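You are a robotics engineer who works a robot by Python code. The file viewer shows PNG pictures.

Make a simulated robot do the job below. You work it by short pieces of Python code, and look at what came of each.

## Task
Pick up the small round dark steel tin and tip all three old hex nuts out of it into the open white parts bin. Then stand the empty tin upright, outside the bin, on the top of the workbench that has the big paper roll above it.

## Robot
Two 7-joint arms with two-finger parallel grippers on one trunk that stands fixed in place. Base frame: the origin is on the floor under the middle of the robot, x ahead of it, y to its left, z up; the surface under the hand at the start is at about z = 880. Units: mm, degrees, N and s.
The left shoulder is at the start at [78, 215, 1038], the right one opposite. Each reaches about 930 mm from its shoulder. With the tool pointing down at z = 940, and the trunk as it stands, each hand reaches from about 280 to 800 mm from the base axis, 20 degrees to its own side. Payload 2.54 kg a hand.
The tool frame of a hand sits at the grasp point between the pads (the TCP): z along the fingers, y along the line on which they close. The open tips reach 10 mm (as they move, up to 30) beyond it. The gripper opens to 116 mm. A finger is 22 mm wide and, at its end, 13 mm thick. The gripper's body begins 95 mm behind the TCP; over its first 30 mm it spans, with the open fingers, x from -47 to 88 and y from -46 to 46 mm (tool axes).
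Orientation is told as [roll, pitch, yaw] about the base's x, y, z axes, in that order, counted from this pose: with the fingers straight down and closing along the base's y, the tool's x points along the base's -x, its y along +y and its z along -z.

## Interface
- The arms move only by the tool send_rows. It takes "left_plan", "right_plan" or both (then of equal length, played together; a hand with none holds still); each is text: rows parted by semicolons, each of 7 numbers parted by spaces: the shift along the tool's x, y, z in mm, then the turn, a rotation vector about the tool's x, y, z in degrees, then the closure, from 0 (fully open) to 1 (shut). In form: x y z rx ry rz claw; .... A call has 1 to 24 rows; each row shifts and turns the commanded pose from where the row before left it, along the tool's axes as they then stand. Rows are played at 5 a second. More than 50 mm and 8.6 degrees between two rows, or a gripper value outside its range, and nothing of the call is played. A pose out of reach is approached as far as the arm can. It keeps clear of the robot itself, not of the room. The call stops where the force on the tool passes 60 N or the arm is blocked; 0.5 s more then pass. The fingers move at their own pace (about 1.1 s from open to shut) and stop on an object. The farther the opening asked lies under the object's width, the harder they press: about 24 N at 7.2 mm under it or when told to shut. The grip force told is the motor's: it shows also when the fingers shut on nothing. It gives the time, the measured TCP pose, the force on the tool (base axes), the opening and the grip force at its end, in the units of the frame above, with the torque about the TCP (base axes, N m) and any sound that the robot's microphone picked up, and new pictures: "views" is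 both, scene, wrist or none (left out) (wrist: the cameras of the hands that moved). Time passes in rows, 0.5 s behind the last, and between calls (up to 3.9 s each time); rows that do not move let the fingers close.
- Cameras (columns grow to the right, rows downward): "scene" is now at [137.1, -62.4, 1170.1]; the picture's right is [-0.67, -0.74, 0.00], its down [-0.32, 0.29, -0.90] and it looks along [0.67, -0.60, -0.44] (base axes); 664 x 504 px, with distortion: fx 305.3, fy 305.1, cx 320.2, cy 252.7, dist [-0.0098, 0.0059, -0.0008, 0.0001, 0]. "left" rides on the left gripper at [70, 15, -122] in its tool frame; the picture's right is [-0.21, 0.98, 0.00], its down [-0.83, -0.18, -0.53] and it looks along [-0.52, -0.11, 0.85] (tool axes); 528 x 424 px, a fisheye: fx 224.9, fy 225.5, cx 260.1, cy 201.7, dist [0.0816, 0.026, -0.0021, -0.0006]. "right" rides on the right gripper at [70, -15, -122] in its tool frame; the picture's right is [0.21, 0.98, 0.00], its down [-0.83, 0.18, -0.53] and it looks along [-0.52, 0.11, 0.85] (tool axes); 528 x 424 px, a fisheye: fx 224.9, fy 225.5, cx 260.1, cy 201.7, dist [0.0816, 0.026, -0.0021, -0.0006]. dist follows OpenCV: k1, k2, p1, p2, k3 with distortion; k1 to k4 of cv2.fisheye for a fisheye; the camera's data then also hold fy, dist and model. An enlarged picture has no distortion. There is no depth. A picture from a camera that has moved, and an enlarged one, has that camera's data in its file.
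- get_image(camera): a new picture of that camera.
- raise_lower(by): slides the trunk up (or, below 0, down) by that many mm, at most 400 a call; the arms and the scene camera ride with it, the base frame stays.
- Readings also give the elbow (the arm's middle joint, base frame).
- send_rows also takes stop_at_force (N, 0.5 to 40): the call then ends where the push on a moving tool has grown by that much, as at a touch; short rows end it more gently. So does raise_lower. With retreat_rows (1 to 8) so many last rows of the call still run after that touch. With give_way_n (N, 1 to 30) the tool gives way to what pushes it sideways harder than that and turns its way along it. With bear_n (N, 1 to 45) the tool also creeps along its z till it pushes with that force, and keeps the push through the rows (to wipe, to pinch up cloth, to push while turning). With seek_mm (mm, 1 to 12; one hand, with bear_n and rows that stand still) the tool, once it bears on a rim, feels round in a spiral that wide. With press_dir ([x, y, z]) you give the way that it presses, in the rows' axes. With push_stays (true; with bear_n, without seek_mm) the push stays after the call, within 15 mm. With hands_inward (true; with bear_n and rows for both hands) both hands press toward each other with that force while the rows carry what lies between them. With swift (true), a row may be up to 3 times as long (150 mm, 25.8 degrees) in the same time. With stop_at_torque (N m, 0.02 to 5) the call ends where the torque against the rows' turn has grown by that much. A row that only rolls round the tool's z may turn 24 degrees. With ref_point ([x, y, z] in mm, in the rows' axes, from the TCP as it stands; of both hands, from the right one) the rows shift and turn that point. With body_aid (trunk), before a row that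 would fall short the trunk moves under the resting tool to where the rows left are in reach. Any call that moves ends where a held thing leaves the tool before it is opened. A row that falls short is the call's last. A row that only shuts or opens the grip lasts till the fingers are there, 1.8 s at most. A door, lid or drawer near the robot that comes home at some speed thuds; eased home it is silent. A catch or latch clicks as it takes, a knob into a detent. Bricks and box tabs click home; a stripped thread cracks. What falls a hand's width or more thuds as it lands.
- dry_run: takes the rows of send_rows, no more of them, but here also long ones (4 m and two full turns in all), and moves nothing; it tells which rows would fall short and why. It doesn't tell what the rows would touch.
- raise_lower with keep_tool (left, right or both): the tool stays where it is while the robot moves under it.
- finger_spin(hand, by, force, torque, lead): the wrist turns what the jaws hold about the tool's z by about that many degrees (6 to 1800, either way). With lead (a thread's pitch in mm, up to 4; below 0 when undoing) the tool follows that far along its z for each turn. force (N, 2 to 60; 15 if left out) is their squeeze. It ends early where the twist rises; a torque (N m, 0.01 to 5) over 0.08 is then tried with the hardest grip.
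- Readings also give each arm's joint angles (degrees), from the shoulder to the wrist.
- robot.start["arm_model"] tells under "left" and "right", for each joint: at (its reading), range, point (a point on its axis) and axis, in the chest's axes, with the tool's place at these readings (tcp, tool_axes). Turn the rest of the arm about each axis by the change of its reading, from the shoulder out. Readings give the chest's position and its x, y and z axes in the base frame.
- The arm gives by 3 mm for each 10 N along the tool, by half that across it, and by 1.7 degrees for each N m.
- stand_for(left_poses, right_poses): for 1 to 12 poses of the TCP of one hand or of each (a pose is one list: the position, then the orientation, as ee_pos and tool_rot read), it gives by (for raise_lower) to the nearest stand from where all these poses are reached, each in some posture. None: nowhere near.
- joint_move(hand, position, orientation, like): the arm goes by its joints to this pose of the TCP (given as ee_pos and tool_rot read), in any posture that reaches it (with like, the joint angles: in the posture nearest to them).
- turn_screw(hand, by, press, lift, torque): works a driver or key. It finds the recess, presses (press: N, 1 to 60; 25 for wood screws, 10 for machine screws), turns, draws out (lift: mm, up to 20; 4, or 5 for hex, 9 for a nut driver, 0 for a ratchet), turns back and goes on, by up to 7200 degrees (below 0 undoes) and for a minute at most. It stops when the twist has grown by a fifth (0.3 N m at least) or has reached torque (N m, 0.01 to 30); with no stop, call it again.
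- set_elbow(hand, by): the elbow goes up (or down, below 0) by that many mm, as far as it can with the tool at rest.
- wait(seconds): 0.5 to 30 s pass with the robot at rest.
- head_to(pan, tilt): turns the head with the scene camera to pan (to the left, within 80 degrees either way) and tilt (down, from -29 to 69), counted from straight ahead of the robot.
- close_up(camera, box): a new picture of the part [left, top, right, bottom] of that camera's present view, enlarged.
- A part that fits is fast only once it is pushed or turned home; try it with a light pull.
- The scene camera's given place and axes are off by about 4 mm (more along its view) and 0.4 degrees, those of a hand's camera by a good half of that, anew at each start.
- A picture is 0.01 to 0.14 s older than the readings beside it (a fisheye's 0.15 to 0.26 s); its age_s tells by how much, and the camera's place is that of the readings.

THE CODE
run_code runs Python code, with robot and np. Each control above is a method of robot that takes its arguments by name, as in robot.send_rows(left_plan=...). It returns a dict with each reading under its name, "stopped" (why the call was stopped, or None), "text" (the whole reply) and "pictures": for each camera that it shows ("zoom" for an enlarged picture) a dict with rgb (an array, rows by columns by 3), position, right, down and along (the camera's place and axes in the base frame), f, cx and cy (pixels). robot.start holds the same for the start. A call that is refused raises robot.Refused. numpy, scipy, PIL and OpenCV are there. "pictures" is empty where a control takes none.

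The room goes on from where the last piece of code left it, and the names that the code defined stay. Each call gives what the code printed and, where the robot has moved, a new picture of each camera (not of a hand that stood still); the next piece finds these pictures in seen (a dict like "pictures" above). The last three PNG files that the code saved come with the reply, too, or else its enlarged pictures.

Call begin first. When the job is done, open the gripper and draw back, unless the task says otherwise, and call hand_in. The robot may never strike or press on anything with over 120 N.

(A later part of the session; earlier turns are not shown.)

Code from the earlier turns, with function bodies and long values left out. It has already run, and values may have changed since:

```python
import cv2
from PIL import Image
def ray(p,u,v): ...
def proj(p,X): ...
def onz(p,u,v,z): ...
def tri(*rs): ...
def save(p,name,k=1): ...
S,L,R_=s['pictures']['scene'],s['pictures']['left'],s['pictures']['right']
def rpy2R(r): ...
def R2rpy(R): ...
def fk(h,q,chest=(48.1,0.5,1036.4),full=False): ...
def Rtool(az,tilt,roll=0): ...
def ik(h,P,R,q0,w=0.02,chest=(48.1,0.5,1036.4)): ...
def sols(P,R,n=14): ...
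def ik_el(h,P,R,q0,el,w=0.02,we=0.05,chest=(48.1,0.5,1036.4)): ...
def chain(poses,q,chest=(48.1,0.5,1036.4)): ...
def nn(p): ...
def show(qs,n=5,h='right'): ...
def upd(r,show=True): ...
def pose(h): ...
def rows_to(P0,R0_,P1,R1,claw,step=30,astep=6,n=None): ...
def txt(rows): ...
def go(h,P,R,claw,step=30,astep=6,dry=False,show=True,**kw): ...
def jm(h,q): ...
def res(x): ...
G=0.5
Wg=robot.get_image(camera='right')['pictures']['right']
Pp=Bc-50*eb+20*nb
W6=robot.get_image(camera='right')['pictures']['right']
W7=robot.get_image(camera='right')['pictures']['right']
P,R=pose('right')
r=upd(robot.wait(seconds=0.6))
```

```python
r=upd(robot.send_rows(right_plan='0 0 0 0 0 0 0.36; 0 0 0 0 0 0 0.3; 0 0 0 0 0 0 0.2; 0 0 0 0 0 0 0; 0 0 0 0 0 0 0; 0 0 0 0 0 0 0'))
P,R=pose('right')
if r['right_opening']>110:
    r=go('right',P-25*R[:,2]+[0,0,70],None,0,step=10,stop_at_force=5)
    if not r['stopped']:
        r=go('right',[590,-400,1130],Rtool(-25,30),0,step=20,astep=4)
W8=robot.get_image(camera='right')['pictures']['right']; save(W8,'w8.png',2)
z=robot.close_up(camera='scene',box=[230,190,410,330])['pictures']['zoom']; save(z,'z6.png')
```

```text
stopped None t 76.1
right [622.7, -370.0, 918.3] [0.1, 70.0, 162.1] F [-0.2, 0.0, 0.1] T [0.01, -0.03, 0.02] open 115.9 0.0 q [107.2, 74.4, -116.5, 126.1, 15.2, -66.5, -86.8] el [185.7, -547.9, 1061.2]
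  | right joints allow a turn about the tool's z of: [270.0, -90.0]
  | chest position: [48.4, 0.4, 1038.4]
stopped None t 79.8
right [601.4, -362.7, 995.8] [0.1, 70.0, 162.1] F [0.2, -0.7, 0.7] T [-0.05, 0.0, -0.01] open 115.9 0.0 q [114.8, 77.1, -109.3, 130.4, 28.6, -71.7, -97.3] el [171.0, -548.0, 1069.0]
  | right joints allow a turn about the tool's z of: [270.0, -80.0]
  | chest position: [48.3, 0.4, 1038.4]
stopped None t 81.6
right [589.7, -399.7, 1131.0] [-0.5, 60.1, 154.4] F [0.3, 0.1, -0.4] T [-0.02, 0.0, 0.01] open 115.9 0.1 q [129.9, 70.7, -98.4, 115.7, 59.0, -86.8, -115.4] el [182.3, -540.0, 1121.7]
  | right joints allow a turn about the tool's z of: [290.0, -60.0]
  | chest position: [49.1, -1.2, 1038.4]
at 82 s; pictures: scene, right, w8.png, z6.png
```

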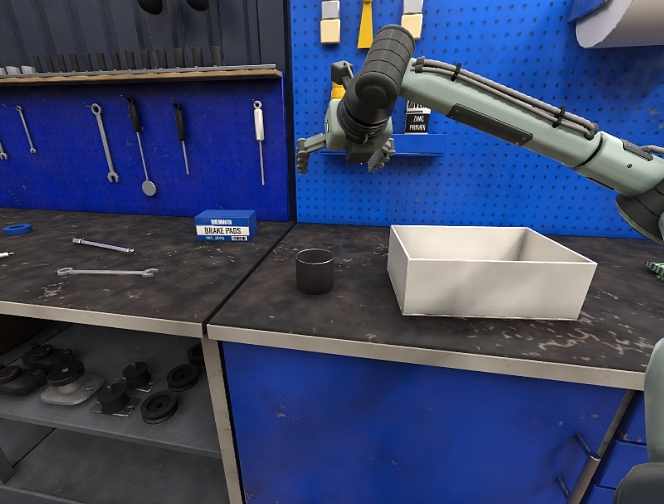

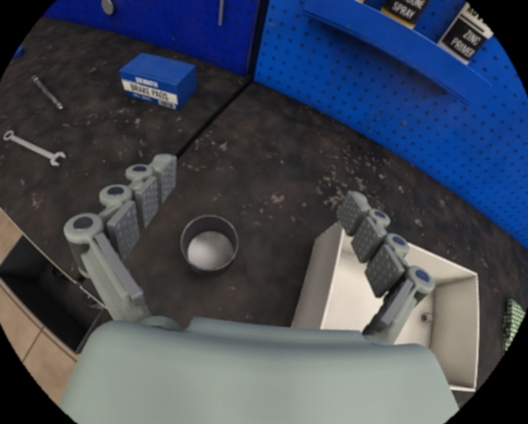

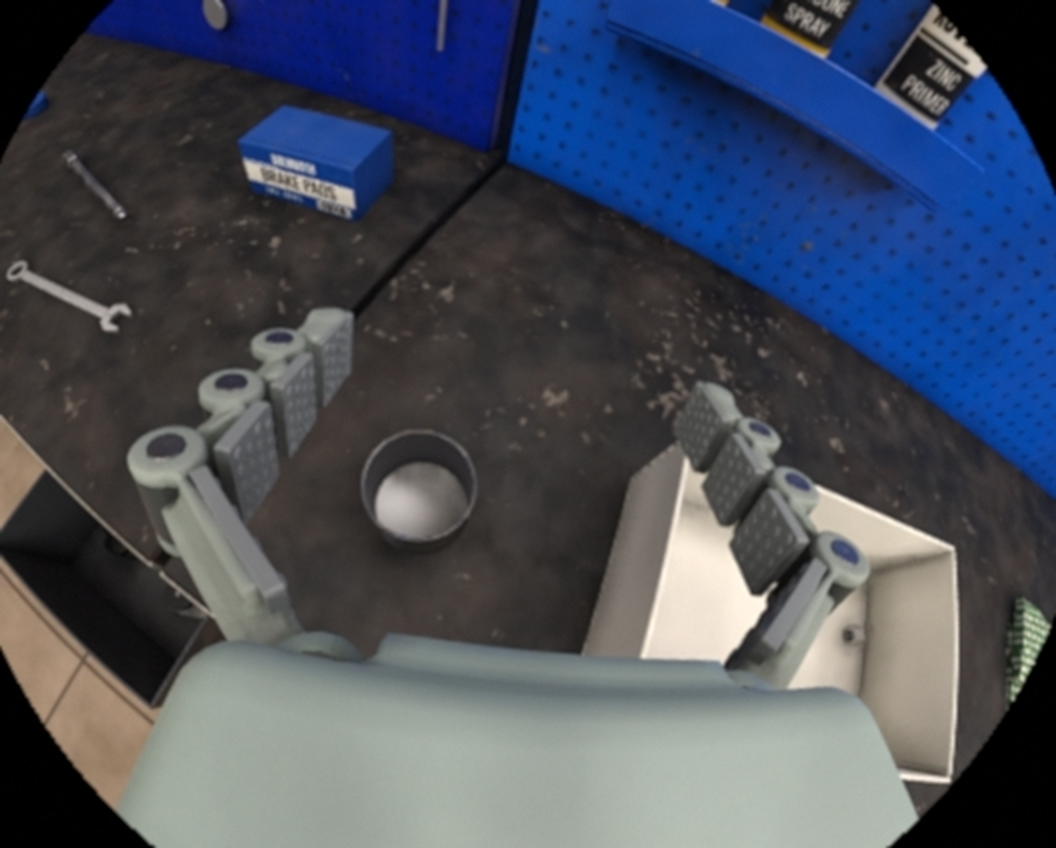

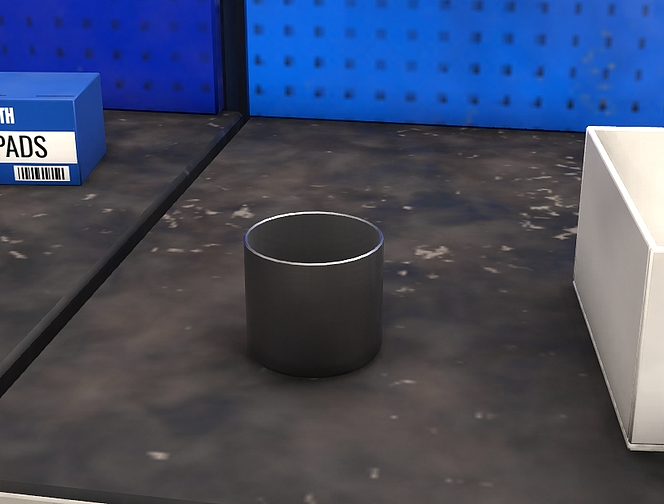

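```python
r=go('right',[520,-490,1160],Rtool(-40,30,35),0,step=20,astep=5)
W9=robot.get_image(camera='right')['pictures']['right']; save(W9,'w9.png',2)
a=robot.head_to(pan=-42,tilt=25.9); a=robot.head_to(pan=-42,tilt=25.9); E=a['pictures']['scene']
Image.fromarray(np.hstack([S['rgb'],E['rgb']])).save('cmp.png')
```

```text
stopped None t 83.8
right [519.7, -491.0, 1160.6] [-45.0, 45.2, 85.5] F [-0.3, 0.0, 0.1] T [0.01, 0.02, 0.02] open 115.9 0.0 q [134.3, 77.9, -95.0, 116.0, 56.1, -100.3, -83.2] el [146.5, -554.1, 1102.7]
  | right joints allow a turn about the tool's z of: [260.0, -90.0]
  | chest position: [49.0, -1.1, 1038.1]
at 86 s; pictures: scene, right, w9.png, cmp.png
```

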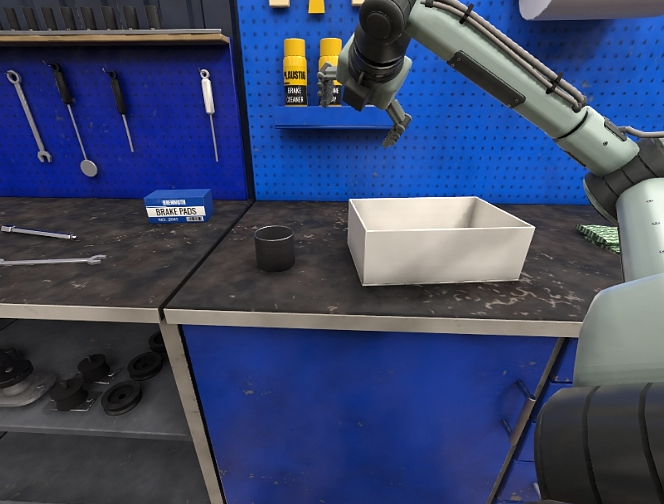

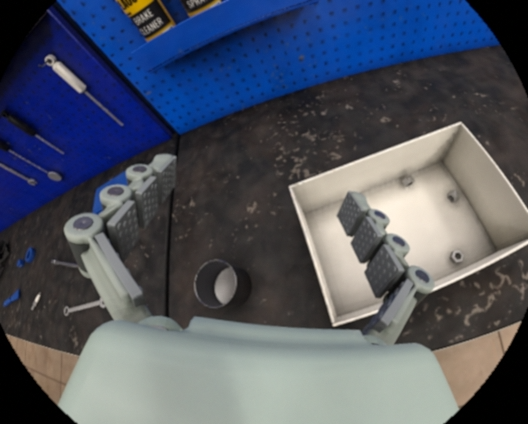

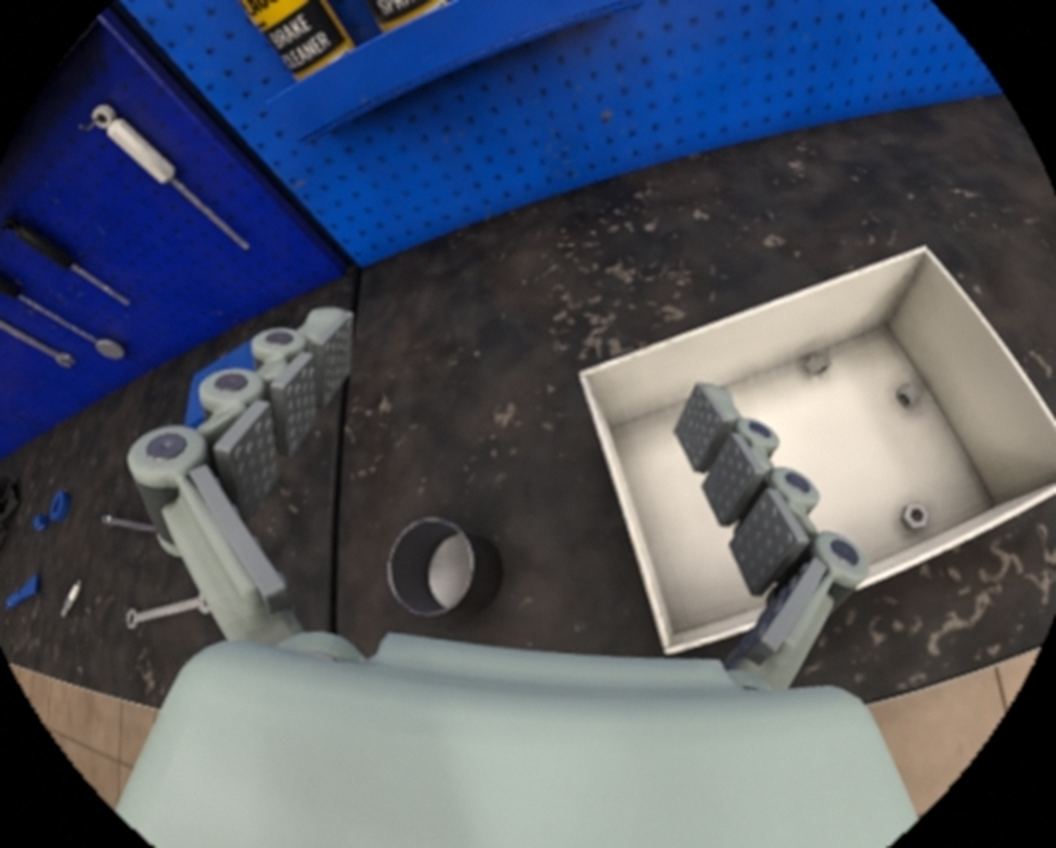

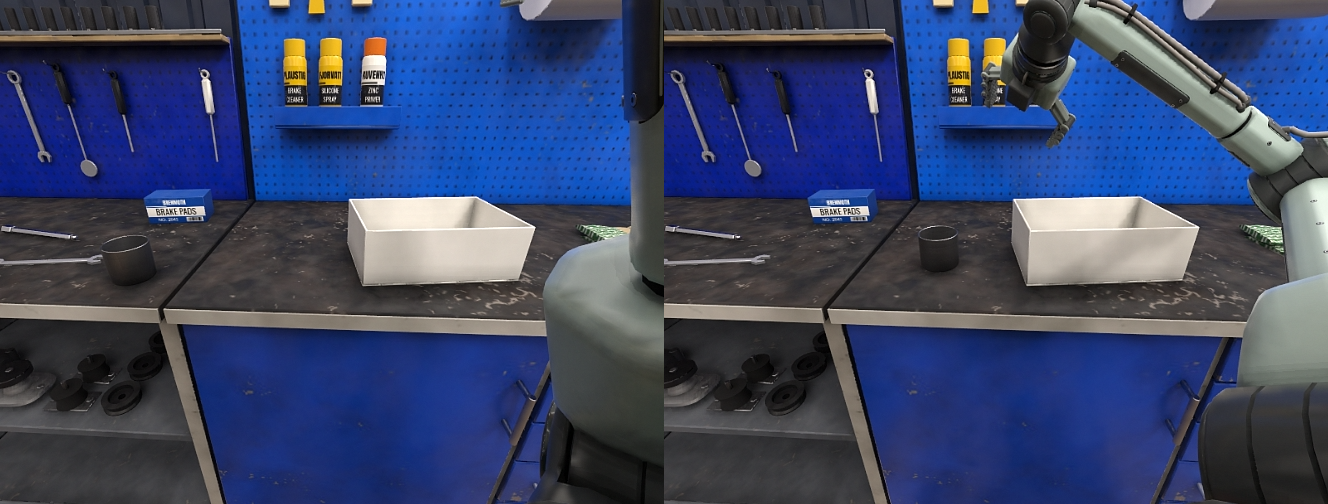

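Request:
hand_in()

```text
Handed in.
```

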